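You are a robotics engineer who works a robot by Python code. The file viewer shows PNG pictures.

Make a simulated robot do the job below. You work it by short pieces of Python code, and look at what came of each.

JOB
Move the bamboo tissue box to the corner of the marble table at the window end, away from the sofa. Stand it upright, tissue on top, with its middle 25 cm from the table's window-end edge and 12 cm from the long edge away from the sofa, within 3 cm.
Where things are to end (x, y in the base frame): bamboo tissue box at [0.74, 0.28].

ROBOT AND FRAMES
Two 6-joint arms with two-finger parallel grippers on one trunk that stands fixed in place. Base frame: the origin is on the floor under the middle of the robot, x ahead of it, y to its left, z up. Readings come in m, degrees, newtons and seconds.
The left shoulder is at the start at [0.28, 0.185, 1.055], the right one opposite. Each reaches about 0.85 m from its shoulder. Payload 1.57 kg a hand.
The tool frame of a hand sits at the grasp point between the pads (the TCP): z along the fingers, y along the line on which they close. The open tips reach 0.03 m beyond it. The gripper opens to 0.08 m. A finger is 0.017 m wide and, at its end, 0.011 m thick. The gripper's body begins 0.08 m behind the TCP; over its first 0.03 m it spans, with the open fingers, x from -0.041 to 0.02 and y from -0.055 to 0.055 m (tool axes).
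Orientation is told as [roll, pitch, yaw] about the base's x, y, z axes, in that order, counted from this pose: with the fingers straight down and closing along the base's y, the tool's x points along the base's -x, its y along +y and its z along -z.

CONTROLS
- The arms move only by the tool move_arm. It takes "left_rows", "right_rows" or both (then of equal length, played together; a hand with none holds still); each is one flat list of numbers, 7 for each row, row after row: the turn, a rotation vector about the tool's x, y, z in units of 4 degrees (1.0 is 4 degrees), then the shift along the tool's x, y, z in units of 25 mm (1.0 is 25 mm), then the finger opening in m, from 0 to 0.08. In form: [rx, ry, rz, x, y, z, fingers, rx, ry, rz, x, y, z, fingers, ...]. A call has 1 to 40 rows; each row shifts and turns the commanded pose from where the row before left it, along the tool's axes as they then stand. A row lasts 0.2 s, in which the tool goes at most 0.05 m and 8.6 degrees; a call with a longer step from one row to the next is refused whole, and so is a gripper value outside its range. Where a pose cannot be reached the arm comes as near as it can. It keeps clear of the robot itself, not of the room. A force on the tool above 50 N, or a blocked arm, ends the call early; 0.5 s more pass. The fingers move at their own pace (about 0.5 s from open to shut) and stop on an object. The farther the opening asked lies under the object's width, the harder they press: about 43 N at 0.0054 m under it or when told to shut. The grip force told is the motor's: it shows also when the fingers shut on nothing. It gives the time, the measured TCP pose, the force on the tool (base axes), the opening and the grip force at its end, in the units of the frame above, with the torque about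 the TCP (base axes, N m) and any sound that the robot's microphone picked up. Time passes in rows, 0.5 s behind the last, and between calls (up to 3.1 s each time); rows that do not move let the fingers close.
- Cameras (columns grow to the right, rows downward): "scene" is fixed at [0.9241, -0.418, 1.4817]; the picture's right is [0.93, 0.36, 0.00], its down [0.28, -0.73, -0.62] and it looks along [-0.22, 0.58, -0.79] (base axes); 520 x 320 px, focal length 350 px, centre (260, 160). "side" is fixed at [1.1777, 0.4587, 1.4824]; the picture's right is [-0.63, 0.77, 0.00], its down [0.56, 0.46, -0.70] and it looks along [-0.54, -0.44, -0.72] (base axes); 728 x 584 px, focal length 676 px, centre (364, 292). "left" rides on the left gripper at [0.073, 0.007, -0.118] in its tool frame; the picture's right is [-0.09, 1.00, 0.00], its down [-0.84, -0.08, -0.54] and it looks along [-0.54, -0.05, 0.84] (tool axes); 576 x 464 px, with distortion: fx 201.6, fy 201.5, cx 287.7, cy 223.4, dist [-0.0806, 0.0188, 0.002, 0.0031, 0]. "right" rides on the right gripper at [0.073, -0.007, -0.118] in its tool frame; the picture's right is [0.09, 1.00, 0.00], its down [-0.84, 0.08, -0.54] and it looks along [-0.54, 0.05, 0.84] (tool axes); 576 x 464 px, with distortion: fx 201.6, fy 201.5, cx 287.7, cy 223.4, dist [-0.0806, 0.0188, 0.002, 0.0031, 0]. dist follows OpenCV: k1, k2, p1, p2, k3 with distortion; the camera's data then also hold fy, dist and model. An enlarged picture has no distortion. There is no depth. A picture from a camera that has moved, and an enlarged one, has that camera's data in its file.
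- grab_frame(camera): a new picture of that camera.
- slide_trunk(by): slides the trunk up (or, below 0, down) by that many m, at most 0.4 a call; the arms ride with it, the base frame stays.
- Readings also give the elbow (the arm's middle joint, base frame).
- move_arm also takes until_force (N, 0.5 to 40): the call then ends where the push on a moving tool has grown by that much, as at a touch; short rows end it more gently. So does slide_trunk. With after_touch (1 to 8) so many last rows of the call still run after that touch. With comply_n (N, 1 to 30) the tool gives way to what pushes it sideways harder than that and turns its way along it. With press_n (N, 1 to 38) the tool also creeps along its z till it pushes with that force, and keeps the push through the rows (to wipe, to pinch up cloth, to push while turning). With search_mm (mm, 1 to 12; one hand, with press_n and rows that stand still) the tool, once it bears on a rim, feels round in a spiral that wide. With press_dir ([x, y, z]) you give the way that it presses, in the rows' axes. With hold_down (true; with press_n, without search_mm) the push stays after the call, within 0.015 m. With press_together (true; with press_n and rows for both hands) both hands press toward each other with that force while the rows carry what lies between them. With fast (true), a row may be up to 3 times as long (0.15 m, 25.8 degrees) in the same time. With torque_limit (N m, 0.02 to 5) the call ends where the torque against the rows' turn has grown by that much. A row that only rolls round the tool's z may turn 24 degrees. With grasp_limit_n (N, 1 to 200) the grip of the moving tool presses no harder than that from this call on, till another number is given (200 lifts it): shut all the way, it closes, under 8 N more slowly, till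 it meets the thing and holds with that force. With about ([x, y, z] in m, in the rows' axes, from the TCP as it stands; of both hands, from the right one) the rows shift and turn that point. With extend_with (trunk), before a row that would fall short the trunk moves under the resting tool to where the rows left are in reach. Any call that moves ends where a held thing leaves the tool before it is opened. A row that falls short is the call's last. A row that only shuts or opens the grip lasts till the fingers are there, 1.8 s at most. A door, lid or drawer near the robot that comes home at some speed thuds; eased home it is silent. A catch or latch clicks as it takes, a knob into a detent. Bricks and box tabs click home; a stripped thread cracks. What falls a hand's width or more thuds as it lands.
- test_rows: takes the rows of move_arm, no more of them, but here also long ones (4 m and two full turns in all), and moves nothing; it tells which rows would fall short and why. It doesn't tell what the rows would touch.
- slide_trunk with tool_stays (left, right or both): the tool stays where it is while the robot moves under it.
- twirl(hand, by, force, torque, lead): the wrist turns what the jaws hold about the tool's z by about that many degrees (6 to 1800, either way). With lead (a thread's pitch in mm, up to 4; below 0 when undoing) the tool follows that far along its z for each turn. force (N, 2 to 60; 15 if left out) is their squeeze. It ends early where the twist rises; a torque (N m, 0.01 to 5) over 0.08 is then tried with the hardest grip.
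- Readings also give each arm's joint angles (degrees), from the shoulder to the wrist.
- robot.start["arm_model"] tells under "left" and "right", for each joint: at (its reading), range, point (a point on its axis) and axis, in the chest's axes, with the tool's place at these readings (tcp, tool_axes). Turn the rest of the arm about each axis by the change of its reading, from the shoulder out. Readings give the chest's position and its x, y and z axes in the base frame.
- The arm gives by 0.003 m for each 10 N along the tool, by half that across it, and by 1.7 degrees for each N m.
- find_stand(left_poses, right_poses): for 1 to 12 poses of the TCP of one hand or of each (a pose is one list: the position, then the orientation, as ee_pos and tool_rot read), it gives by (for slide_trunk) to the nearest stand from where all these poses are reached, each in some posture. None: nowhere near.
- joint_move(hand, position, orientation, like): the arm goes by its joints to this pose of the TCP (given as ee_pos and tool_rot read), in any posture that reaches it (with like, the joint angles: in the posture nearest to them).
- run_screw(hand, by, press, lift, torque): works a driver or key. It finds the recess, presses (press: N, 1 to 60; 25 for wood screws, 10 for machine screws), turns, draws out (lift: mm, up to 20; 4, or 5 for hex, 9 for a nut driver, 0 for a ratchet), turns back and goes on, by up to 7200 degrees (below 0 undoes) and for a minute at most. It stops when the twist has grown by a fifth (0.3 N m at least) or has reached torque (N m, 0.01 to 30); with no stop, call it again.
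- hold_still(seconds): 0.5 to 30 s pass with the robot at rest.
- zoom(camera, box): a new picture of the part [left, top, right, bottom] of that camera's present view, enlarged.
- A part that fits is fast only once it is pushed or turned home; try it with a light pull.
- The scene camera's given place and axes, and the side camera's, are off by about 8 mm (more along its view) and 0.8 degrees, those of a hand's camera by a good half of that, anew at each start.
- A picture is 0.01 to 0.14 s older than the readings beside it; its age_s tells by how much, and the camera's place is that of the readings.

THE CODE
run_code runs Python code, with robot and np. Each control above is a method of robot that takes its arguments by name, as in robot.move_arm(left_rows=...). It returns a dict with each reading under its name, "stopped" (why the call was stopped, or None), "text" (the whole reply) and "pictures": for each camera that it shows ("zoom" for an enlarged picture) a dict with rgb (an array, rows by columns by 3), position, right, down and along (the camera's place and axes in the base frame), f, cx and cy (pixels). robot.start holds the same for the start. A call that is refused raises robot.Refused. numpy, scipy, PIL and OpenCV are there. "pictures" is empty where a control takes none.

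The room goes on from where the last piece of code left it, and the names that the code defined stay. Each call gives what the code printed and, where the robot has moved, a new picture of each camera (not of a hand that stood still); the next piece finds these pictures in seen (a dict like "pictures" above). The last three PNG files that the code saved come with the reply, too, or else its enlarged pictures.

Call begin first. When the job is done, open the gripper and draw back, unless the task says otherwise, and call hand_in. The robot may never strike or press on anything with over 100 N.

Request:
begin()

```text
The code runs in /workdir/runs/start0.
t: 0.0
left_ee_pos: [0.4991, 0.35, 0.9482]
left_tool_rot: [0.0, 0.0, 0.0]
left_wrist_force: [0.8, -0.5, 0.6]
left_torque: [0.01, 0.01, -0.02]
left_grip_width: 0.0799
left_grip_force: 0.0
left_joint angles: [37.3, 5.1, 0.0, 136.4, 0.0, 38.5, -37.3]
left_elbow: [0.3292, 0.2236, 1.3793]
right_ee_pos: [0.5982, -0.1207, 0.9234]
right_tool_rot: [0.0, -0.1, 0.1]
right_wrist_force: [0.5, 0.0, -0.8]
right_torque: [0.02, -0.02, 0.03]
right_grip_width: 0.0803
right_grip_force: 0.1
right_joint angles: [-11.6, 15.6, 0.0, 128.0, 0.0, 36.4, 11.6]
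right_elbow: [0.3983, -0.162, 1.3623]
trunk travel left (down, up): [-0.65, 0.34]
chest position: [0.2802, -0.0005, 1.0553]
chest axes: [[1.0, -0.0002, -0.0001], [0.0002, 1.0, 0.0], [0.0001, 0.0, 1.0]]
at 0 s; pictures: scene, right, left, side
```

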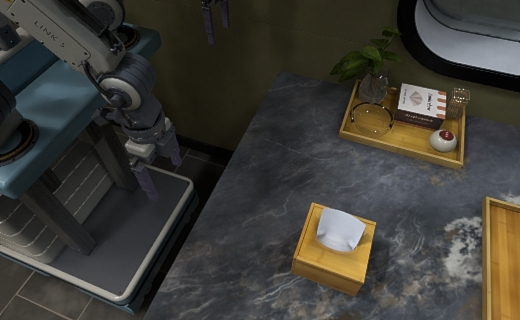

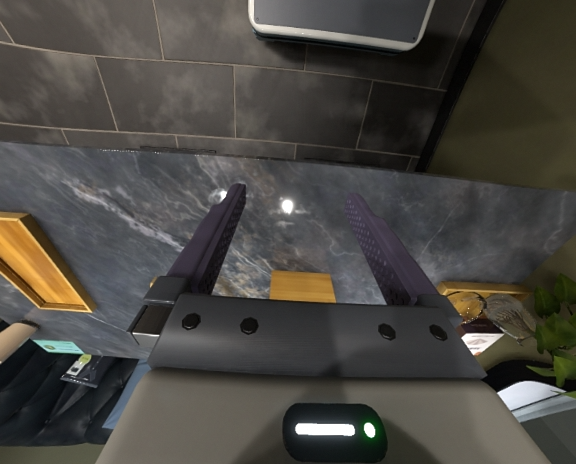

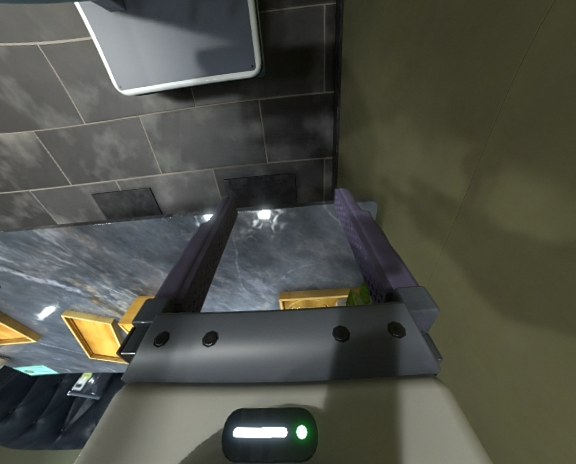

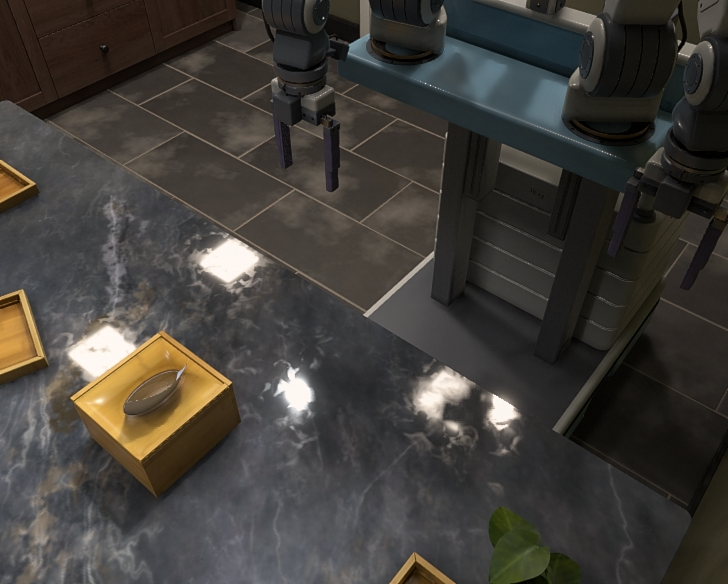

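```python
import json
print(robot.start.keys())
for k,p in robot.start['pictures'].items():
    print(k,{a:(b if a!='rgb' else b.shape) for a,b in p.items()})
print(robot.start['arm_model'])
z1=robot.zoom(camera='scene',box=[270,180,400,310])
z2=robot.zoom(camera='side',box=[50,310,260,510])
for z in (z1,z2):
    print({a:(b if a!='rgb' else b.shape) for a,b in z['pictures']['zoom'].items()})
```

```text
dict_keys(['stopped', 'text', 't', 'left_ee_pos', 'left_tool_rot', 'left_wrist_force', 'left_torque', 'left_grip_width', 'left_grip_force', 'left_joint angles', 'left_elbow', 'right_ee_pos', 'right_tool_rot', 'right_wrist_force', 'right_torque', 'right_grip_width', 'right_grip_force', 'right_joint angles', 'right_elbow', 'trunk travel left (down, up)', 'chest position', 'chest axes', 'pictures', 'arm_model'])
scene {'position': array([ 0.9241, -0.418 ,  1.4817]), 'right': array([0.9325, 0.3612, 0.    ]), 'down': array([ 0.2839, -0.7328, -0.6184]), 'along': array([-0.2234,  0.5766, -0.7859]), 'f': 349.5, 'cx': 260.0, 'cy': 160.0, 'age_s': 0.075, 'rgb': (320, 520, 3)}
right {'position': array([ 0.5247, -0.1275,  1.0405]), 'right': array([-9.170e-02,  9.958e-01,  9.000e-04]), 'down': array([0.8371, 0.0767, 0.5417]), 'along': array([ 0.5393,  0.0504, -0.8406]), 'f': 201.6, 'cx': 287.7, 'cy': 223.4, 'fy': 201.5, 'dist': array([-0.0806,  0.0188,  0.002 ,  0.0031,  0.    ]), 'model': 'radial', 'age_s': 0.044, 'rgb': (464, 576, 3)}
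left {'position': array([0.4253, 0.3567, 1.0659]), 'right': array([ 9.320e-02,  9.956e-01, -8.000e-04]), 'down': array([ 0.8371, -0.078 ,  0.5415]), 'along': array([ 0.5391, -0.0511, -0.8407]), 'f': 201.6, 'cx': 287.7, 'cy': 223.4, 'fy': 201.5, 'dist': array([-0.0806,  0.0188,  0.002 ,  0.0031,  0.    ]), 'model': 'radial', 'age_s': 0.022, 'rgb': (464, 576, 3)}
side {'position': array([1.1777, 0.4587, 1.4824]), 'right': array([-0.6338,  0.7735,  0.    ]), 'down': array([ 0.5557,  0.4553, -0.6956]), 'along': array([-0.5381, -0.4409, -0.7184]), 'f': 676.4, 'cx': 364.0, 'cy': 292.0, 'age_s': 0.074, 'rgb': (584, 728, 3)}
{'left': {'at': [37.32, 5.11, 0.0, 136.37, -0.02, 38.53, -37.31], 'range': [[-112.0, 112.0], [-18.0, 155.0], [0.0, 0.0], [2.0, 147.0], [-164.0, 164.0], [-115.0, 115.0], [-172.0, 172.0]], 'point': [[-0.0001, 0.185, -0.0999], [-0.0001, 0.185, 0.0001], [0.0069, 0.1903, 0.0983], [0.0513, 0.2241, 0.3243], [0.1196, 0.2762, 0.2734], [0.2177, 0.351, 0.1184], [0.2177, 0.351, 0.0484]], 'axis': [[-0.0001, 0.0, 1.0], [-0.6062, 0.7953, 0.0], [0.0, 0.0, 0.0], [-0.6062, 0.7953, 0.0], [-0.4953, -0.3775, 0.7824], [-0.606, 0.7955, 0.0002], [0.0002, -0.0001, 1.0]], 'slides': [False, False, False, False, False, False, False], 'tcp': [0.2177, 0.351, -0.1066], 'tool_axes': [[-1.0, 0.0002, 0.0002], [0.0002, 1.0, 0.0001], [-0.0002, 0.0001, -1.0]]}, 'right': {'at': [-11.62, 15.58, 0.0, 128.04, 0.0, 36.38, 11.63], 'range': [[-112.0, 112.0], [-18.0, 155.0], [0.0, 0.0], [2.0, 147.0], [-164.0, 164.0], [-115.0, 115.0], [-172.0, 172.0]], 'point': [[-0.0001, -0.185, -0.0999], [-0.0001, -0.185, 0.0001], [0.0258, -0.1797, 0.0951], [0.1198, -0.1604, 0.3071], [0.202, -0.1435, 0.2531], [0.3171, -0.1198, 0.0936], [0.3171, -0.1198, 0.0236]], 'axis': [[0.0001, 0.0, -1.0], [-0.2015, 0.9795, 0.0], [0.0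, 0.0, 0.0], [-0.2015, 0.9795, 0.0], [0.5811, 0.1195, -0.805], [-0.2014, 0.9795, 0.0], [0.0001, 0.0001, -1.0]], 'slides': [False, False, False, False, False, False, False], 'tcp': [0.3171, -0.1198, -0.1314], 'tool_axes': [[-1.0, 0.0001, -0.0001], [0.0001, 1.0, 0.0001], [0.0001, 0.0001, -1.0]]}}
{'position': array([ 0.9241, -0.418 ,  1.4817]), 'right': array([0.9325, 0.3612, 0.    ]), 'down': array([ 0.2839, -0.7328, -0.6184]), 'along': array([-0.2234,  0.5766, -0.7859]), 'f': 860.4, 'cx': 75.4, 'cy': -49.2, 'age_s': 0.075, 'rgb': (320, 520, 3)}
{'position': array([1.1777, 0.4587, 1.4824]), 'right': array([-0.6338,  0.7735,  0.    ]), 'down': array([ 0.5557,  0.4553, -0.6956]), 'along': array([-0.5381, -0.4409, -0.7184]), 'f': 1975.1, 'cx': 974.3, 'cy': -52.6, 'age_s': 0.074, 'rgb': (584, 728, 3)}
at 0 s; pictures: 002_zoom.png, 003_zoom.png
```

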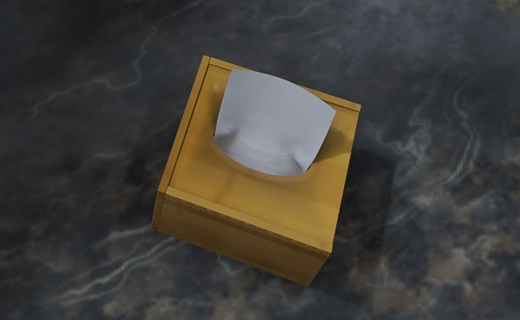

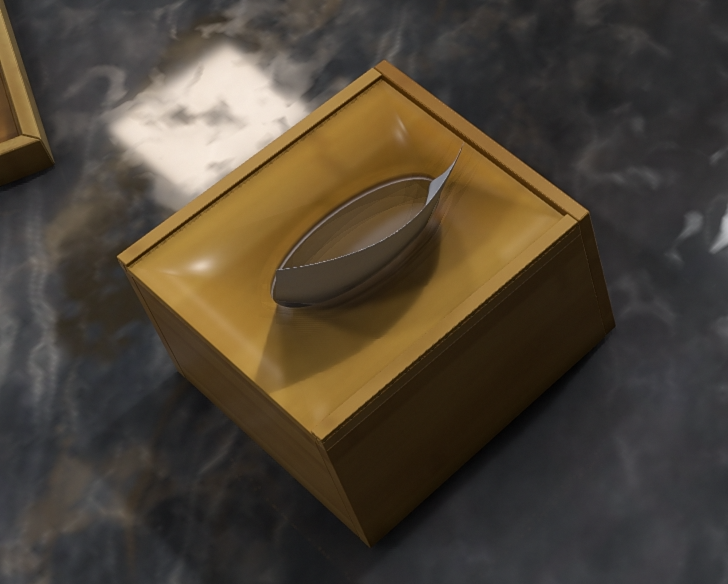

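```python
import cv2
from PIL import Image
def ray(p,u,v):
    if 'dist' in p and p.get('dist') is not None and np.any(p['dist']):
        K=np.array([[p['f'],0,p['cx']],[0,p.get('fy',p['f']),p['cy']],[0,0,1]])
        x,y=cv2.undistortPointsIter(np.array([[[u,v]]],float),K,np.array(p['dist']),None,None,(3,100,1e-9))[0,0]
    else:
        x,y=(u-p['cx'])/p['f'],(v-p['cy'])/p['f']
    d=np.array(p['along'])+x*np.array(p['right'])+y*np.array(p['down'])
    return np.array(p['position']),d/np.linalg.norm(d)
def tri(*obs):
    A=np.zeros((3,3));b=np.zeros(3);rs=[ray(*o) for o in obs]
    for o,d in rs:
        M=np.eye(3)-np.outer(d,d);A+=M;b+=M@o
    X=np.linalg.solve(A,b)
    return X,[np.linalg.norm(np.cross(X-o,d)) for o,d in rs]
def onz(p,u,v,z):
    o,d=ray(p,u,v);return o+d*(z-o[2])/d[2]
def proj(p,X):
    r=np.array(X)-p['position'];c=np.array([r@p['right'],r@p['down'],r@p['along']])
    if 'dist' in p and p.get('dist') is not None:
        K=np.array([[p['f'],0,p['cx']],[0,p.get('fy',p['f']),p['cy']],[0,0,1]])
        return cv2.projectPoints(c[None],np.zeros(3),np.zeros(3),K,np.array(p['dist']))[0][0,0]
    return np.array([p['cx']+p['f']*c[0]/c[2],p['cy']+p['f']*c[1]/c[2]])
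np.set_printoptions(precision=4,suppress=True)
a=z1['pictures']['zoom'];b=z2['pictures']['zoom']
for n,pa,pb in [('A',(204,55),(590,212)),('B',(361,105),(327,448)),('C',(331,254),(117,258)),('D',(158,191),(384,60)),("C'",(309,286),(180,372)),('tis',(231,69),(462,147))]:
    print(n,*tri((a,*pa),(b,*pb)))
S=robot.start['pictures']
for z in (0.74,0.76):
  print(z)
  print(onz(b,615,326,z),onz(b,371,547,z),onz(b,180,372,z),onz(a,152,228,z),onz(a,309,286,z))
  print('edge',onz(S['scene'],280,71,z),onz(S['scene'],143,319,z),onz(S['scene'],519,125,z),onz(S['side'],690,515,z),onz(S['side'],10,101,z))
  print('tray',onz(S['scene'],339,136,z),onz(S['scene'],462,169,z),onz(S['side'],414,553,z+.02))
```

```text
A [0.8875 0.0115 0.7975] [np.float64(0.0029560529499694376), np.float64(0.0029560529499697004)]
B [1.0305 0.0143 0.795 ] [np.float64(0.0015971391402824964), np.float64(0.001597139140282517)]
C [ 1.0305 -0.1269  0.7944] [np.float64(0.0012704674791178087), np.float64(0.0012704674791178586)]
D [ 0.8874 -0.1273  0.7945] [np.float64(0.002579672783627918), np.float64(0.002579672783627972)]
C' [ 1.0307 -0.1249  0.7077] [np.float64(0.0008468886755450821), np.float64(0.0008468886755448921)]
tis [ 0.9164 -0.023   0.8437] [np.float64(0.004060116956182299), np.float64(0.004060116956182186)]
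0.74
[0.902  0.0278 0.74  ] [1.0373 0.0283 0.74  ] [ 1.0376 -0.1008  0.74  ] [ 0.8873 -0.1374  0.74  ] [ 1.0255 -0.1369  0.74  ]
edge [0.6381 0.5072 0.74  ] [ 0.6417 -0.333   0.74  ] [1.3741 0.5221 0.74  ] [0.6604 0.5229 0.74  ] [ 0.661 -0.927  0.74 ]
tray [0.8921 0.2889 0.74  ] [1.2228 0.291  0.74  ] [0.9065 0.3064 0.76  ]
0.76
[0.9094 0.0394 0.76  ] [1.0411 0.0399 0.76  ] [ 1.0414 -0.0857  0.76  ] [ 0.8883 -0.145   0.76  ] [ 1.0228 -0.1445  0.76  ]
edge [0.6458 0.4822 0.76  ] [ 0.6493 -0.3353  0.76  ] [1.3619 0.4968 0.76  ] [0.6743 0.5212 0.76  ] [ 0.6749 -0.8897  0.76  ]
tray [0.8929 0.2699 0.76  ] [1.2147 0.2719 0.76  ] [0.914  0.3106 0.78  ]
at 0 s; pictures: none, as the robot has not moved
```

```python
z=0.708
print(onz(b,615,326,z),onz(b,371,547,z),onz(b,180,372,z),onz(a,152,228,z),onz(a,309,286,z))
print('edge',onz(S['scene'],280,71,z),onz(S['scene'],143,319,z),onz(S['scene'],519,125,z),onz(S['side'],690,515,z),onz(S['side'],10,101,z))
print('tray',onz(S['scene'],339,136,z),onz(S['scene'],462,169,z),onz(S['side'],414,553,z+.02))
print('tray2',onz(S['scene'],484,198,z+.02),onz(S['side'],24,290,z+.02),onz(S['side'],48,365,z))
z3=robot.zoom(camera='scene',box=[230,10,490,180])
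z4=robot.zoom(camera='side',box=[360,380,728,584])
z5=robot.zoom(camera='right',box=[230,240,370,330])
```

```text
[0.8901 0.0092 0.708 ] [1.0312 0.0097 0.708 ] [ 1.0316 -0.1249  0.708 ] [ 0.8857 -0.1253  0.708 ] [ 1.0299 -0.1248  0.708 ]
edge [0.6257 0.5471 0.708 ] [ 0.6295 -0.3293  0.708 ] [1.3935 0.5627 0.708 ] [0.6381 0.5257 0.708 ] [ 0.6387 -0.9867  0.708 ]
tray [0.8907 0.3194 0.708 ] [1.2356 0.3216 0.708 ] [0.8944 0.2997 0.728 ]
tray2 [1.282  0.2255 0.728 ] [ 0.9448 -0.4165  0.728 ] [ 1.     -0.2763  0.708 ]
at 0 s; pictures: 004_zoom.png, 005_zoom.png, 006_zoom.png
```

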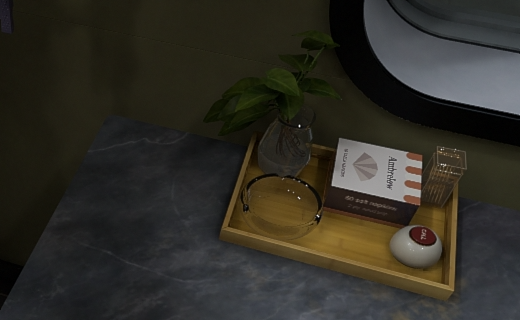

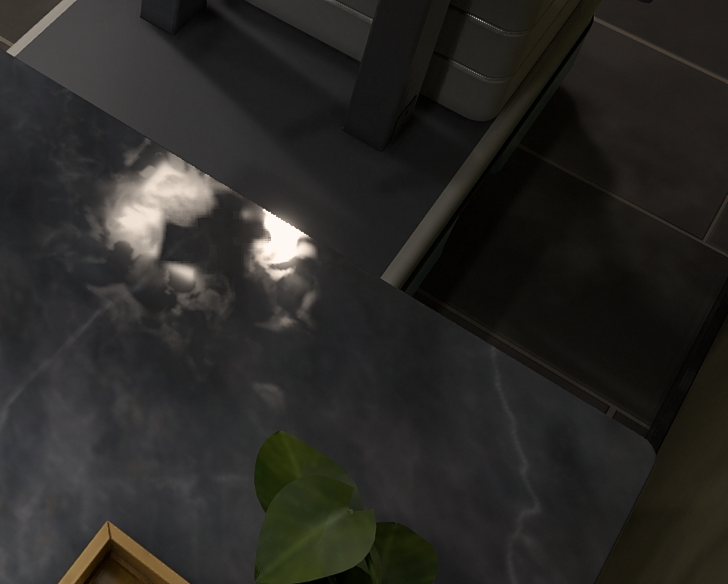

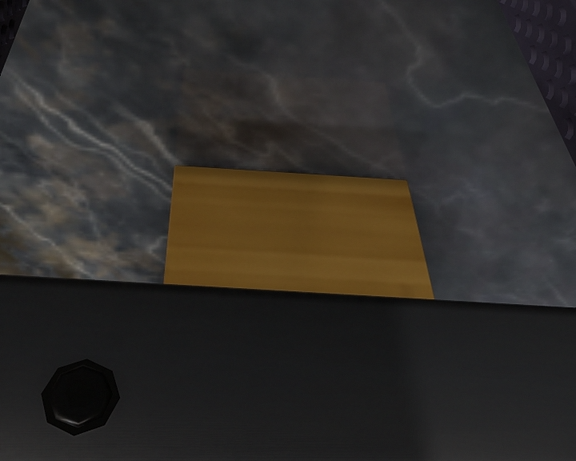

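```python
from scipy.spatial.transform import Rotation as Rot
R0=np.diag([-1.,1,-1])
def R_of(rpy): return Rot.from_euler('xyz',rpy,degrees=True).as_matrix()@R0
def rpy_of(R): return Rot.from_matrix(R@R0.T).as_euler('xyz',degrees=True)
def Rg(hand,p,t):
    s=1 if hand=='left' else -1
    p,t=np.radians([p,t])
    f=np.array([np.sin(p),0,-np.cos(p)]);o=np.array([0,s,0.])
    z=f*np.cos(t)-o*np.sin(t);x=o*np.cos(t)+f*np.sin(t)
    return np.c_[x,np.cross(z,x),z]
def tcp_for(hand,c,R):
    # c: middle of the contact (inner tip edges)
    return np.array(c)-R@np.array([-0.0085,0,0.03])
for p in (35,45,55):
  for t in (12,):
    L=[];Rr=[]
    for c in ([0.959,-0.057,0.75],[0.959,-0.057,0.86],[0.76,0.1,0.77],[0.74,0.28,0.75],[0.70,0.28,0.86]):
        for h,lst,s in (('left',L,1),('right',Rr,-1)):
            R=Rg(h,p,t);P=tcp_for(h,np.array(c)+[0,s*0.07,0],R)
            lst.append([float(v) for v in list(P)+list(rpy_of(R))])
    print(p,t,np.round(L[0],3),np.round(Rr[0],3))
    print(robot.find_stand(left_poses=L,right_poses=Rr)['text'])
print(tri((z3['pictures']['zoom'],220,134),(z4['pictures']['zoom'],277,431)))
print(onz(z4['pictures']['zoom'],655,450,.708),onz(z4['pictures']['zoom'],597,583,.708),onz(z3['pictures']['zoom'],108,118,.708))
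c=z5['pictures']['zoom'];print(onz(c,175,167,.708),onz(c,407,181,.708))
print('edge from right cam',onz(S['right'],100,147,.708),onz(S['right'],300,160,.708),onz(S['right'],500,183,.708))
print('edge from left cam',onz(S['left'],100,222,.708),onz(S['left'],300,205,.708),onz(S['left'],376,202,.708))
```

```text
35 12 [  0.943   0.028   0.773  35.597  -9.806 -96.951] [  0.943  -0.142   0.773 -35.597  -9.806  96.951]
by: 0.0
45 12 [  0.939   0.028   0.77   45.633  -8.454 -98.548] [  0.939  -0.142   0.77  -45.633  -8.454  98.548]
by: -0.1
55 12 [  0.936   0.028   0.766  55.593  -6.849 -99.877] [  0.936  -0.142   0.766 -55.593  -6.849  99.877]
by: -0.1
(array([0.8527, 0.3665, 0.864 ]), [np.float64(0.002714414341095366), np.float64(0.002714414341095188)])
[0.6389 0.5274 0.708 ] [0.7384 0.5316 0.708 ] [0.6263 0.5373 0.708 ]
[ 0.8709 -0.132   0.708 ] [0.87   0.0039 0.708 ]
edge from right cam [ 0.6139 -0.4365  0.708 ] [ 0.6126 -0.0989  0.708 ] [0.6129 0.2731 0.708 ]
edge from left cam [ 0.6106 -0.0874  0.708 ] [0.6135 0.3635 0.708 ] [0.6202 0.5154 0.708 ]
at 0 s; pictures: scene, side
```

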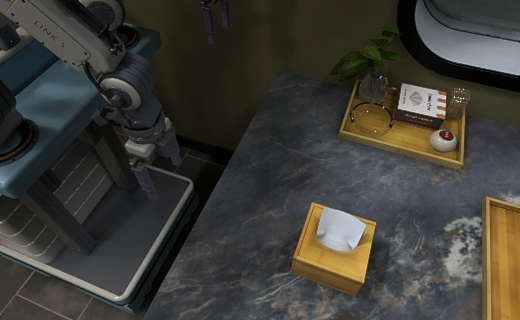

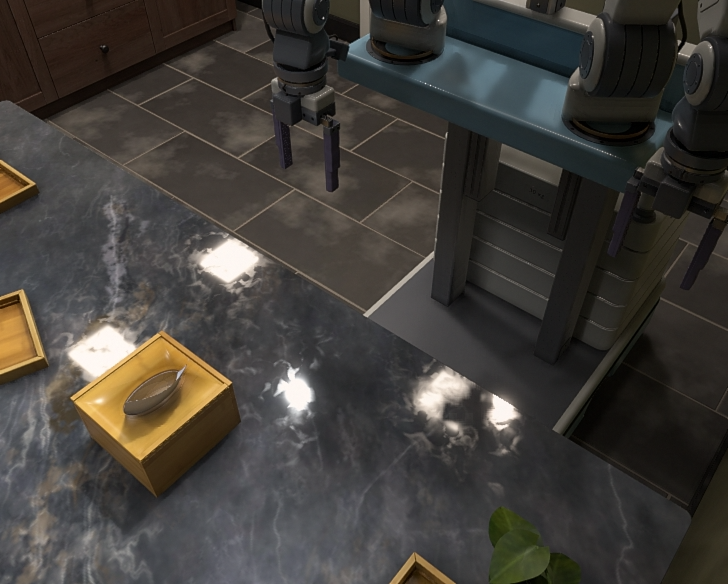

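```python
state=dict(robot.start)
def upd(r):
    for k,v in r.items(): state[k]=v
    return r
def pose(h): return np.array(state[h+'_ee_pos'],float),R_of(state[h+'_tool_rot'])
def nrows(h,P,R,step,astep):
    P0,Rr=pose(h)
    return max(1,int(np.ceil(np.linalg.norm(P-P0)/step)),int(np.ceil(np.degrees(Rot.from_matrix(Rr.T@R).magnitude())/astep)))
def mkrows(h,P,R,n,g,start=None):
    P0,Rc=pose(h) if start is None else start
    rv=Rot.from_matrix(Rc.T@R).as_rotvec()/n;d=(np.array(P)-P0)/n;rows=[]
    for i in range(n):
        rows+=list(np.degrees(rv)/4)+list(Rc.T@d/0.025)+[g]
        Rc=Rc@Rot.from_rotvec(rv).as_matrix()
    return [float(v) for v in rows]
def plan(tg,g,step=0.025,astep=6):
    n=max(nrows(h,np.array(P),R,step,astep) for h,(P,R) in tg.items())
    return {h+'_rows':mkrows(h,P,R,n,g) for h,(P,R) in tg.items()}
def show(r):
    print('stopped',r['stopped'])
    for h in ('left','right'):
        print(h,*[r.get(h+k) for k in ('_ee_pos','_tool_rot','_wrist_force','_torque','_grip_width','_joint angles')])
def go(tg,g,step=0.025,astep=6,**kw):
    r=upd(robot.move_arm(**plan(tg,g,step,astep),**kw));show(r);return r
PP,TT=38,12
RL,RR=Rg('left',PP,TT),Rg('right',PP,TT)
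tg={'left':([0.80,0.10,0.97],RL),'right':([0.80,-0.20,0.97],RR)}
print(robot.test_rows(**plan(tg,0.08))['text'])
```

```text
every row is in reach
at 0 s; pictures: scene, side
```

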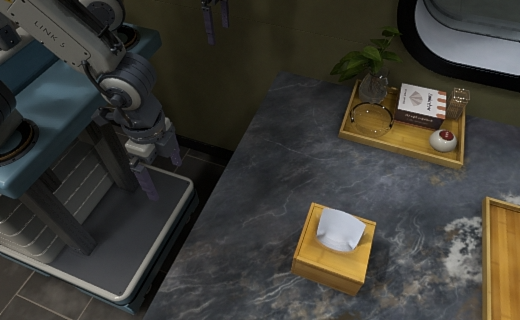

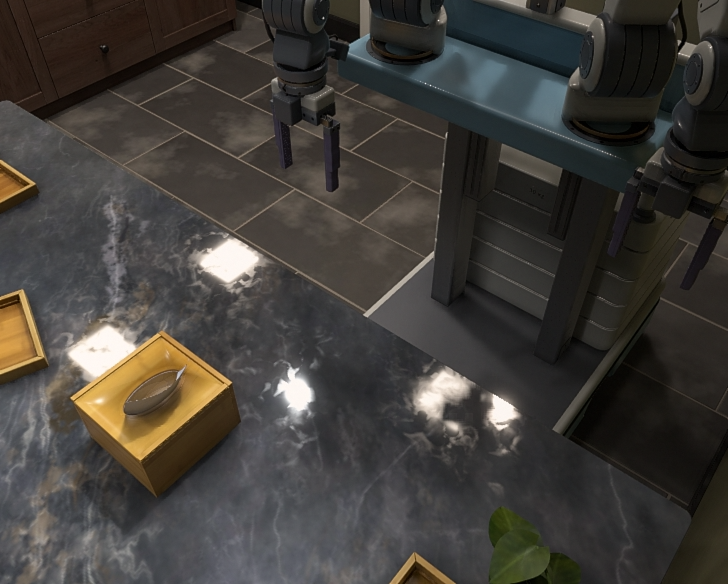

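```python
r=go(tg,0.08)
print(r['text'])
```

```text
stopped None
left [0.7987, 0.1015, 0.9699] [38.6, -9.6, -97.3] [0.3, -0.5, -0.8] [0.01, -0.01, 0.0] 0.0799 [-5.6, 24.1, 0.0, 114.9, 76.3, 8.8, -161.6]
right [0.8006, -0.1988, 0.97] [-38.4, -9.7, 97.2] [-0.5, 0.1, -0.7] [0.0, -0.03, 0.01] 0.0803 [9.0, 24.8, 0.0, 113.7, 72.9, 18.3, -169.2]
t: 4.1
left_ee_pos: [0.7987, 0.1015, 0.9699]
left_tool_rot: [38.6, -9.6, -97.3]
left_wrist_force: [0.3, -0.5, -0.8]
left_torque: [0.01, -0.01, 0.0]
left_grip_width: 0.0799
left_grip_force: 0.1
left_joint angles: [-5.6, 24.1, 0.0, 114.9, 76.3, 8.8, -161.6]
left_elbow: [0.4475, 0.1737, 1.3391]
right_ee_pos: [0.8006, -0.1988, 0.97]
right_tool_rot: [-38.4, -9.7, 97.2]
right_wrist_force: [-0.5, 0.1, -0.7]
right_torque: [0.0, -0.03, 0.01]
right_grip_width: 0.0803
right_grip_force: 0.0
right_joint angles: [9.0, 24.8, 0.0, 113.7, 72.9, 18.3, -169.2]
right_elbow: [0.4499, -0.2121, 1.3374]
left joints allow a turn about the tool's z of: [10.0, -340.0]
right joints allow a turn about the tool's z of: [340.0, 0.0]
trunk travel left (down, up): [-0.65, 0.34]
chest position: [0.2802, -0.0005, 1.0553]
chest axes: [[1.0, 0.0, -0.0001], [0.0, 1.0, 0.0], [0.0001, 0.0, 1.0]]
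at 4 s; pictures: scene, right, left, side
```

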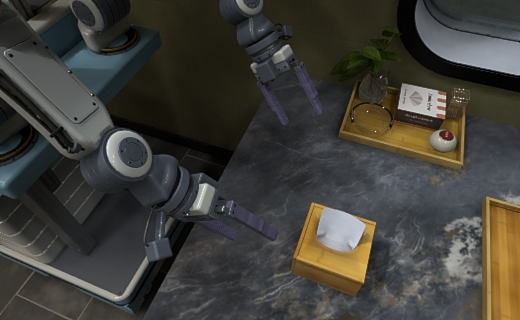

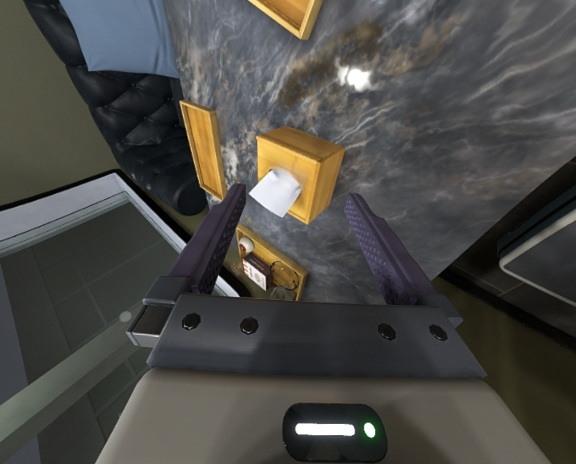

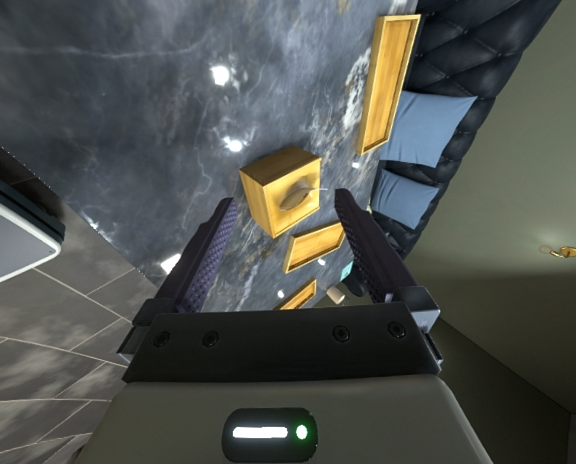

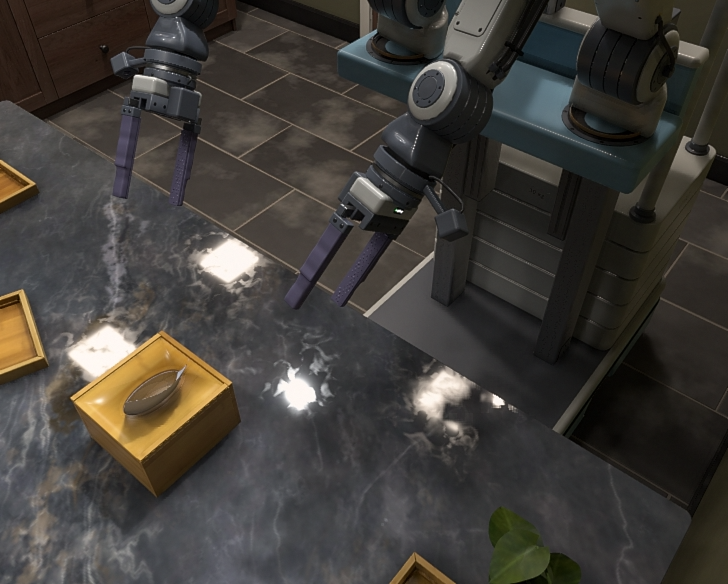

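```python
zl=robot.zoom(camera='left',box=[225,135,345,245])['pictures']['zoom']
zr=robot.zoom(camera='right',box=[235,115,360,230])['pictures']['zoom']
AM=robot.start['arm_model']
def fk(h,q,chest):
    m=AM[h];R=np.eye(3);t=np.zeros(3);pts=[]
    for i in range(7):
        ax=np.array(m['axis'][i]);p=np.array(m['point'][i]);pts.append(R@p+t+chest)
        if np.linalg.norm(ax)<.5: continue
        Ri=Rot.from_rotvec(ax/np.linalg.norm(ax)*np.radians(q[i]-m['at'][i])).as_matrix()
        t=t+R@(p-Ri@p);R=R@Ri
    return R@np.array(m['tcp'])+t+chest,R@np.array(m['tool_axes']).T,pts
from scipy.optimize import least_squares
def ik(h,P,R,q0,chest):
    idx=[0,1,3,4,5,6]
    def f(x):
        q=np.zeros(7);q[idx]=x;p,r,_=fk(h,q,chest)
        return np.r_[(p-P)*5,Rot.from_matrix(r.T@R).as_rotvec()]
    s=least_squares(f,np.array(q0)[idx]);q=np.zeros(7);q[idx]=s.x
    return q,np.abs(s.fun).max()
ch=np.array(state['chest position'])
for h in ('left','right'): print(fk(h,state[h+'_joint angles'],ch)[0],rpy_of(fk(h,state[h+'_joint angles'],ch)[1]))
def sim(p,t,dz,way=([0.95,-0.06,0.85],[0.95,-0.06,0.745],[0.85,0.0,0.77],[0.76,0.1,0.77],[0.74,0.28,0.745],[0.70,0.28,0.86])):
    print('p,t,dz',p,t,dz)
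    for h,s in (('left',1),('right',-1)):
        q=state[h+'_joint angles'];R=Rg(h,p,t)
        for c in way:
            P=tcp_for(h,np.array(c)+[0,s*.07,0],R);q,e=ik(h,P,R,q,np.array([.2802,-.0005,1.0553+dz]))
            print(' ',h,c,np.round(q),round(e,3),np.round(fk(h,q,np.array([.2802,-.0005,1.0553+dz]))[2][5],2))
sim(38,12,-.1);sim(45,12,-.1);sim(35,12,-.1)
```

```text
[0.7986 0.1    0.9711] [ 38.7126  -9.4922 -97.4265]
[ 0.8001 -0.1995  0.9705] [-38.4423  -9.6695  97.2428]
p,t,dz 38 12 -0.1
  left [0.95, -0.06, 0.85] [-12.  46.   0.  74.  12.  21. -91.] 0.0 [0.8  0.07 1.05]
  left [0.95, -0.06, 0.745] [ -12.   56.    0.   77.   28.    9. -108.] 0.0 [0.8  0.07 0.94]
  left [0.85, 0.0, 0.77] [  -7.   39.    0.  109.  129.   10. -213.] 0.0 [0.7  0.13 0.97]
  left [0.76, 0.1, 0.77] [   8.   29.    0.  129.  131.   23. -230.] 0.0 [0.61 0.23 0.97]
  left [0.74, 0.28, 0.745] [  36.   38.    0.  118.   92.   32. -215.] 0.0 [0.59 0.41 0.94]
  left [0.7, 0.28, 0.86] [  40.   18.    0.  122.   66.   37. -188.] 0.0 [0.55 0.41 1.06]
  right [0.95, -0.06, 0.85] [   1.   43.    0.   79.   33.   23. -121.] 0.0 [ 0.8  -0.19  1.05]
  right [0.95, -0.06, 0.745] [   1.   54.    0.   81.   60.   14. -150.] 0.0 [ 0.8  -0.19  0.94]
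  right [0.85, 0.0, 0.77] [  -7.   39.    0.  108.  129.   10. -213.] 0.0 [ 0.7  -0.13  0.97]
  right [0.76, 0.1, 0.77] [ -25.   32.    0.  122.  196.   15. -265.] 0.0 [ 0.61 -0.03  0.97]
  right [0.74, 0.28, 0.745] [ -47.   46.    0.  100.  265.   18. -318.] 0.0 [0.59 0.15 0.94]
  right [0.7, 0.28, 0.86] [ -51.   29.    0.  104.  301.   23. -352.] 0.0 [0.55 0.15 1.06]
p,t,dz 45 12 -0.1
  left [0.95, -0.06, 0.85] [ -13.   43.    0.   83.   21.    8. -101.] 0.0 [0.77 0.07 1.03]
  left [0.95, -0.06, 0.745] [-13.  55.   0.  84. -29.  -6. -52.] 0.0 [0.77 0.07 0.92]
  left [0.85, 0.0, 0.77] [ -8.  39.   0. 114. -20. -20. -66.] 0.0 [0.67 0.13 0.95]
  left [0.76, 0.1, 0.77] [  9.  31.   0. 134. -34. -34. -67.] 0.0 [0.58 0.23 0.95]
  left [0.74, 0.28, 0.745] [ 39.  40.   0. 122. -74. -38. -53.] 0.0 [0.56 0.41 0.92]
  left [0.7, 0.28, 0.86] [ 43.  19.   0. 127. -98. -39. -27.] 0.0 [0.52 0.41 1.04]
  right [0.95, -0.06, 0.85] [   1.   41.    0.   87.   62.   14. -152.] 0.0 [ 0.77 -0.19  1.03]
  right [0.95, -0.06, 0.745] [   1.   53.    0.   88.  115.   14. -206.] 0.0 [ 0.77 -0.19  0.92]
  right [0.85, 0.0, 0.77] [  -8.   39.    0.  114.  161.   20. -246.] 0.0 [ 0.67 -0.13  0.95]
  right [0.76, 0.1, 0.77] [ -27.   34.    0.  127.  196.   28. -265.] 0.0 [ 0.58 -0.03  0.95]
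  right [0.74, 0.28, 0.745] [ -50.   47.    0.  104.  245.   26. -297.] 0.0 [0.56 0.15 0.92]
  right [0.7, 0.28, 0.86] [ -54.   29.    0.  108.  276.   26. -327.] 0.0 [0.52 0.15 1.04]
p,t,dz 35 12 -0.1
  left [0.95, -0.06, 0.85] [-12.  47.   0.  70.  11.  27. -90.] 0.0 [0.81 0.07 1.05]
  left [0.95, -0.06, 0.745] [ -12.   56.    0.   73.   20.   14. -100.] 0.0 [0.81 0.07 0.95]
  left [0.85, 0.0, 0.77] [  -7.   39.    0.  106.   94.    8. -178.] 0.0 [0.71 0.13 0.97]
  left [0.76, 0.1, 0.77] [   8.   29.    0.  127.  119.   19. -217.] 0.0 [0.62 0.23 0.97]
  left [0.74, 0.28, 0.745] [  36.   38.    0.  116.   84.   30. -206.] 0.0 [0.6  0.41 0.95]
  left [0.7, 0.28, 0.86] [  39.   18.    0.  120.   59.   37. -180.] 0.0 [0.56 0.41 1.06]
  right [0.95, -0.06, 0.85] [   1.   45.    0.   75.   27.   29. -114.] 0.0 [ 0.81 -0.19  1.05]
  right [0.95, -0.06, 0.745] [   1.   55.    0.   78.   44.   18. -134.] 0.0 [ 0.81 -0.19  0.95]
  right [0.85, 0.0, 0.77] [  -7.   39.    0.  106.   94.    8. -178.] 0.0 [ 0.71 -0.13  0.97]
  right [0.76, 0.1, 0.77] [ -25.   32.    0.  120.  196.    9. -265.] 0.0 [ 0.62 -0.03  0.97]
  right [0.74, 0.28, 0.745] [ -46.   45.    0.   98.  280.   16. -332.] 0.0 [0.6  0.15 0.95]
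  right [0.7, 0.28, 0.86] [ -50.   29.    0.  102.  312.   24. -363.] 0.0 [0.56 0.15 1.06]
at 4 s; pictures: 015_zoom.png, 016_zoom.png
```

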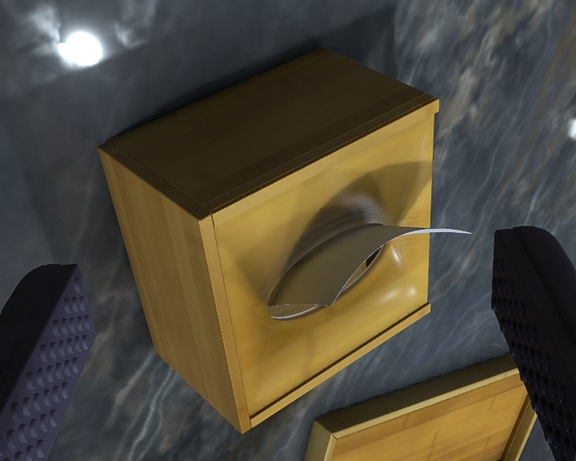

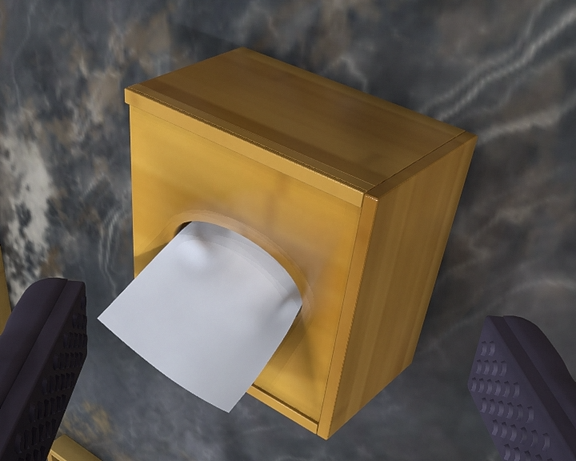

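```python
for n,pl,pr in [('A',(203,220),(327,440)),('C',(431,310),(125,89)),('D',(243,433),(374,196)),("A'",(98,147),(413,361)),("D'",(158,355),(477,136)),('tis1',(471,233),(97,318)),('tis2',(331,305),(229,412))]:
    print(n,*tri((zl,*pl),(zr,*pr)))
for z in (.70,.79): print(onz(zl,321,47,z),onz(zl,439,99,z),onz(zr,243,47,z))
way=np.array([[0.945,-0.06,0.82],[0.945,-0.06,0.74],[0.945,-0.06,0.77],[0.9,-0.02,0.77],[0.85,0.03,0.77],[0.80,0.09,0.77],[0.76,0.16,0.77],[0.74,0.28,0.77],[0.74,0.28,0.74],[0.72,0.28,0.84]])
def sim2(p,t,dz,sg,verbose=False):
    out=[];chs=np.array([.2802,-.0005,1.0553+dz])
    for h,s in (('left',1),('right',-1)):
        q=np.array([0,45,0,80,0,sg*25,-90.]);R=Rg(h,p,t);Q=[];E=[]
        for c in way:
            P=tcp_for(h,c+[0,s*.07,0],R);q,e=ik(h,P,R,q,chs);Q.append(q);E.append(e)
        Q=np.array(Q)
        if verbose: print(np.round(Q))
        out.append(f"{h} e{max(E):.2f} j4 {Q[:,3].min():.0f}..{Q[:,3].max():.0f} j5 {Q[:,4].min():.0f}..{Q[:,4].max():.0f} j6 {Q[:,5].min():.0f}..{Q[:,5].max():.0f} j7 {Q[:,6].min():.0f}..{Q[:,6].max():.0f}")
    print(p,t,dz,' | '.join(out))
for dz in (0,-.1,-.2):
    for p,sg in ((20,1),(25,1),(30,1),(55,-1),(62,-1),(70,-1)):
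        sim2(p,12,dz,sg)
```

```text
A [ 0.8803 -0.0032  0.7848] [np.float64(0.004132562088675097), np.float64(0.004132562088674996)]
C [ 1.0248 -0.1419  0.7845] [np.float64(0.0028381614148024897), np.float64(0.002838161414802331)]
D [ 0.881  -0.1436  0.7842] [np.float64(0.0017544617003716603), np.float64(0.0017544617003715484)]
A' [ 0.8801 -0.0038  0.693 ] [np.float64(0.0035946767615144637), np.float64(0.003594676761514577)]
D' [ 0.8794 -0.1437  0.6967] [np.float64(0.002554646615472356), np.float64(0.0025546466154721817)]
tis1 [ 0.9984 -0.0455  0.8344] [np.float64(0.00275759836324051), np.float64(0.0027575983632404585)]
tis2 [ 0.9089 -0.0378  0.8342] [np.float64(0.003032250655471402), np.float64(0.0030322506554711763)]
[1.024 0.    0.7  ] [ 1.1201 -0.068   0.7   ] [ 1.0168 -0.1456  0.7   ]
[0.9526 0.0499 0.79  ] [ 1.0242 -0.0008  0.79  ] [ 0.9473 -0.1837  0.79  ]
20 12 0 left e0.00 j4 47..111 j5 12..68 j6 16..42 j7 -177..-89 | right e0.00 j4 53..100 j5 -17..32 j6 7..41 j7 -109..-35
25 12 0 left e0.00 j4 57..115 j5 14..96 j6 12..31 j7 -201..-92 | right e0.00 j4 62..105 j5 24..149 j6 -16..31 j7 -200..-102
30 12 0 left e0.00 j4 65..119 j5 17..123 j6 9..28 j7 -225..-96 | right e0.00 j4 69..108 j5 34..300 j6 7..23 j7 -351..-122
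55 12 0 left e0.00 j4 85..130 j5 -63..-1 j6 -61..-26 j7 -86..-74 | right e0.00 j4 89..119 j5 -26..54 j6 -53..-30 j7 -102..-67
62 12 0 left e0.00 j4 86..130 j5 -60..1 j6 -72..-37 j7 -91..-82 | right e0.00 j4 90..120 j5 -20..51 j6 -64..-41 j7 -98..-75
70 12 0 left e0.00 j4 86..129 j5 -59..2 j6 -84..-50 j7 -95..-85 | right e0.00 j4 90..119 j5 -16..49 j6 -76..-53 j7 -96..-81
20 12 -0.1 left e0.00 j4 46..111 j5 10..41 j6 25..54 j7 -158..-86 | right e0.00 j4 52..100 j5 -10..18 j6 19..53 j7 -104..-42
25 12 -0.1 left e0.00 j4 57..116 j5 10..57 j6 19..42 j7 -173..-87 | right e0.00 j4 62..105 j5 -26..24 j6 11..42 j7 -110..-27
30 12 -0.1 left e0.00 j4 66..120 j5 11..80 j6 14..36 j7 -190..-89 | right e0.00 j4 71..110 j5 -53..37 j6 4..33 j7 -119..-1
55 12 -0.1 left e0.00 j4 92..136 j5 -76..-2 j6 -51..-15 j7 -81..-53 | right e0.00 j4 96..125 j5 -38..68 j6 -42..-21 j7 -120..-54
62 12 -0.1 left e0.00 j4 95..138 j5 -69..1 j6 -62..-28 j7 -85..-65 | right e0.00 j4 99..127 j5 -25..60 j6 -54..-31 j7 -112..-69
70 12 -0.1 left e0.00 j4 97..139 j5 -64..3 j6 -76..-41 j7 -90..-75 | right e0.00 j4 101..128 j5 -18..55 j6 -68..-44 j7 -106..-77
20 12 -0.2 left e0.00 j4 19..105 j5 8..30 j6 39..76 j7 -144..-81 | right e0.00 j4 35..95 j5 -6..15 j6 34..71 j7 -99..-46
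25 12 -0.2 left e0.00 j4 44..110 j5 8..38 j6 32..59 j7 -153..-84 | right e0.00 j4 50..100 j5 -15..17 j6 27..58 j7 -103..-38
30 12 -0.2 left e0.00 j4 56..115 j5 8..49 j6 25..49 j7 -165..-85 | right e0.00 j4 61..105 j5 -28..22 j6 20..47 j7 -108..-26
55 12 -0.2 left e0.00 j4 91..136 j5 -96..-3 j6 -45..-2 j7 -79..-26 | right e0.00 j4 94..125 j5 -79..92 j6 -33..-13 j7 -149..-11
62 12 -0.2 left e0.00 j4 96..139 j5 -84..2 j6 -53..-14 j7 -86..-41 | right e0.00 j4 100..128 j5 -40..77 j6 -42..-20 j7 -134..-52
70 12 -0.2 left e0.00 j4 101..142 j5 -74..4 j6 -64..-28 j7 -88..-55 | right e0.00 j4 105..131 j5 -24..65 j6 -54..-32 j7 -123..-69
at 4 s; pictures: none, as the robot has not moved
```

```python
PP,TT=22,12
sim2(PP,TT,-.15,1)
RL,RR=Rg('left',PP,TT),Rg('right',PP,TT)
r=go({'left':([0.85,0.055,0.95],RL),'right':([0.85,-0.19,0.95],RR)},0.08,astep=2.5)
r=upd(robot.slide_trunk(by=-0.15,tool_stays='both'));show(r);print(r['chest position'])
```

```text
22 12 -0.15 left e0.00 j4 45..111 j5 9..39 j6 29..57 j7 -155..-85 | right e0.00 j4 51..100 j5 -12..17 j6 23..56 j7 -103..-41
stopped None
left [0.85, 0.0555, 0.95] [22.5, -10.8, -94.9] [-0.3, -0.3, 0.2] [-0.01, -0.02, -0.01] 0.0799 [-9.8, 38.8, 0.0, 85.3, 14.7, 33.2, -93.7]
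right [0.8494, -0.1892, 0.9498] [-22.5, -10.7, 94.7] [-0.3, -0.3, 0.0] [0.04, -0.03, -0.04] 0.0803 [5.9, 37.9, 0.0, 87.1, 23.7, 36.4, -115.3]
stopped None
left [0.8515, 0.054, 0.9517] [22.6, -10.9, -94.9] [-0.8, -0.5, -0.4] [-0.01, 0.01, -0.02] 0.0799 [-9.8, 31.4, 0.0, 67.9, 9.5, 57.4, -86.4]
right [0.8496, -0.1894, 0.9501] [-22.6, -10.7, 94.7] [-0.2, -0.2, 0.4] [-0.01, -0.03, 0.0] 0.0803 [5.9, 30.2, 0.0, 70.1, 16.1, 59.7, -104.1]
[0.2788, -0.001, 0.9053]
at 9 s; pictures: scene, right, left, side
```

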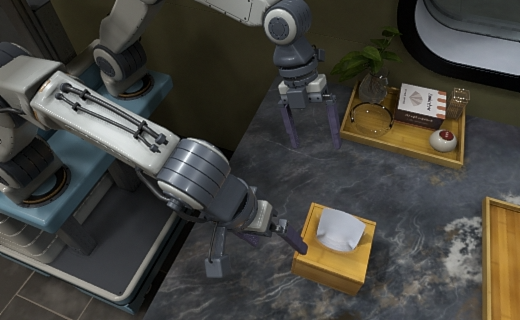

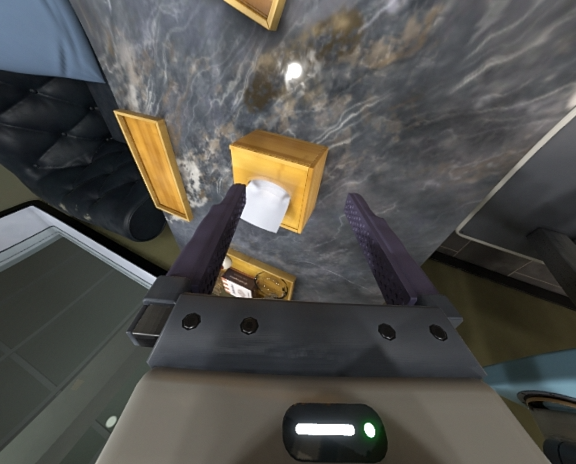

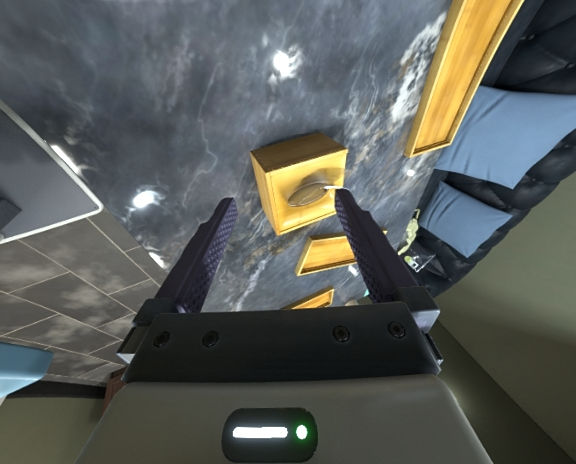

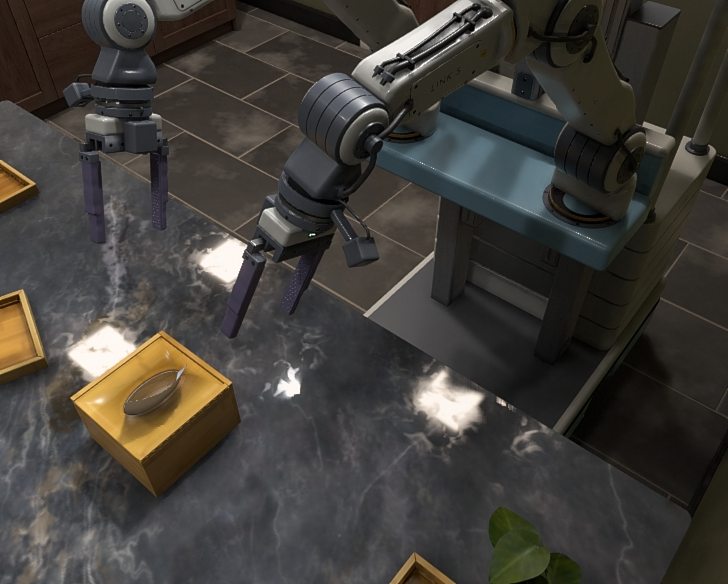

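```python
def pair(c,half):
    c=np.array(c,float)
    return {'left':(tcp_for('left',c+[0,half,0],RL),RL),'right':(tcp_for('right',c-[0,half,0],RR),RR)}
def chain(tgs,g,n=3):
    out={}
    for h in ('left','right'):
        st=pose(h);rows=[]
        for t in tgs:
            rows+=mkrows(h,t[h][0],t[h][1],n,g,start=st);st=t[h]
        out[h+'_rows']=rows
    return out
C0=np.array([0.952,-0.068,0.744])
tgs=[pair(C0+[0,0,.08],.10),pair(C0,.10),pair(C0,.068),pair(C0+[0,0,.03],.068),pair([0.77,0.12,.775],.068),pair([0.74,0.28,.775],.068),pair([0.74,0.28,.744],.068),pair([0.74,0.28,.744],.085),pair([0.74,0.28,.88],.085)]
t=robot.test_rows(**chain(tgs,0.08,4));print(t['text'])
r=go(pair(C0+[0,0,.08],.10),0.08,step=0.02)
```

```text
every row is in reach
stopped None
left [0.94, 0.0484, 0.8466] [22.6, -11.2, -94.6] [-0.5, -0.5, 0.5] [0.01, 0.02, 0.01] 0.0799 [-8.9, 55.6, 0.0, 43.5, 10.3, 57.8, -87.2]
right [0.9422, -0.1822, 0.8503] [-22.6, -11.2, 94.6] [0.0, 0.4, 0.1] [0.01, -0.01, -0.02] 0.0803 [4.4, 54.7, 0.0, 44.6, 15.8, 60.5, -102.2]
at 11 s; pictures: scene, right, left, side
```

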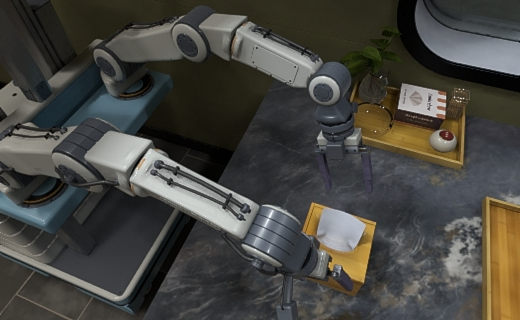

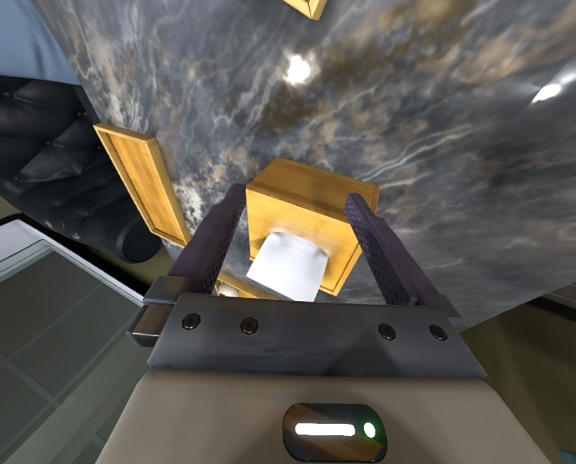

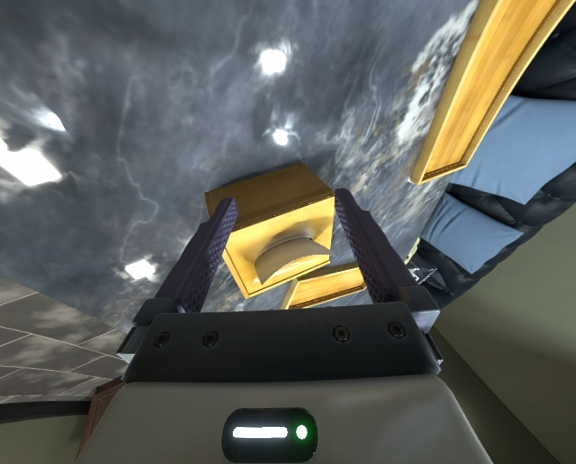

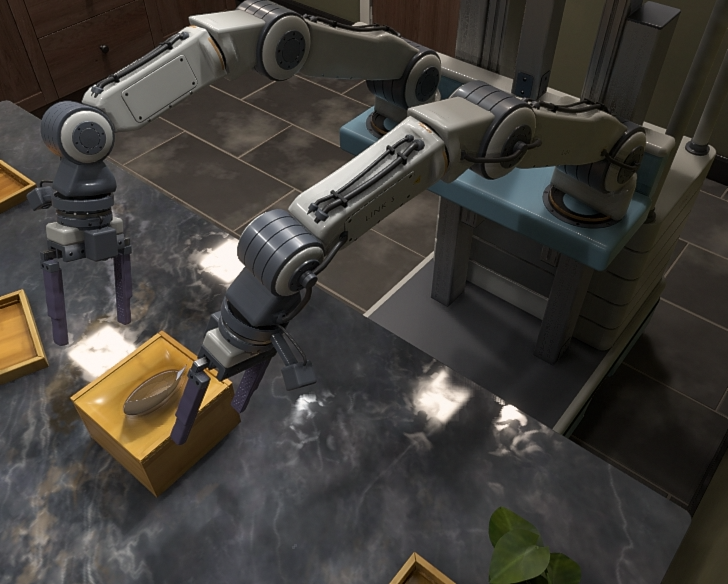

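```python
print(pair(C0+[0,0,.08],.10)['left'][0],pair(C0+[0,0,.08],.10)['right'][0])
r=go(pair(C0,.10),0.08,step=0.01,until_force=6)
print(pair(C0,.10)['left'][0],pair(C0,.10)['right'][0])
zl=robot.zoom(camera='left',box=[150,120,410,330])['pictures']['zoom']
zr=robot.zoom(camera='right',box=[170,120,430,330])['pictures']['zoom']
```

```text
[0.9417 0.0466 0.8496] [ 0.9417 -0.1826  0.8496]
stopped None
left [0.941, 0.0459, 0.7718] [21.9, -11.0, -94.6] [0.0, 0.4, -0.9] [0.01, -0.03, -0.04] 0.0799 [-9.1, 59.8, 0.0, 49.7, 11.4, 48.1, -89.2]
right [0.9402, -0.1827, 0.7693] [-22.6, -11.2, 94.6] [-0.7, 0.1, 0.0] [0.03, -0.01, -0.01] 0.0803 [4.5, 57.7, 0.0, 54.6, 18.6, 48.1, -107.0]
[0.9417 0.0466 0.7696] [ 0.9417 -0.1826  0.7696]
at 15 s; pictures: scene, right, left, side, 024_zoom.png, 025_zoom.png
```

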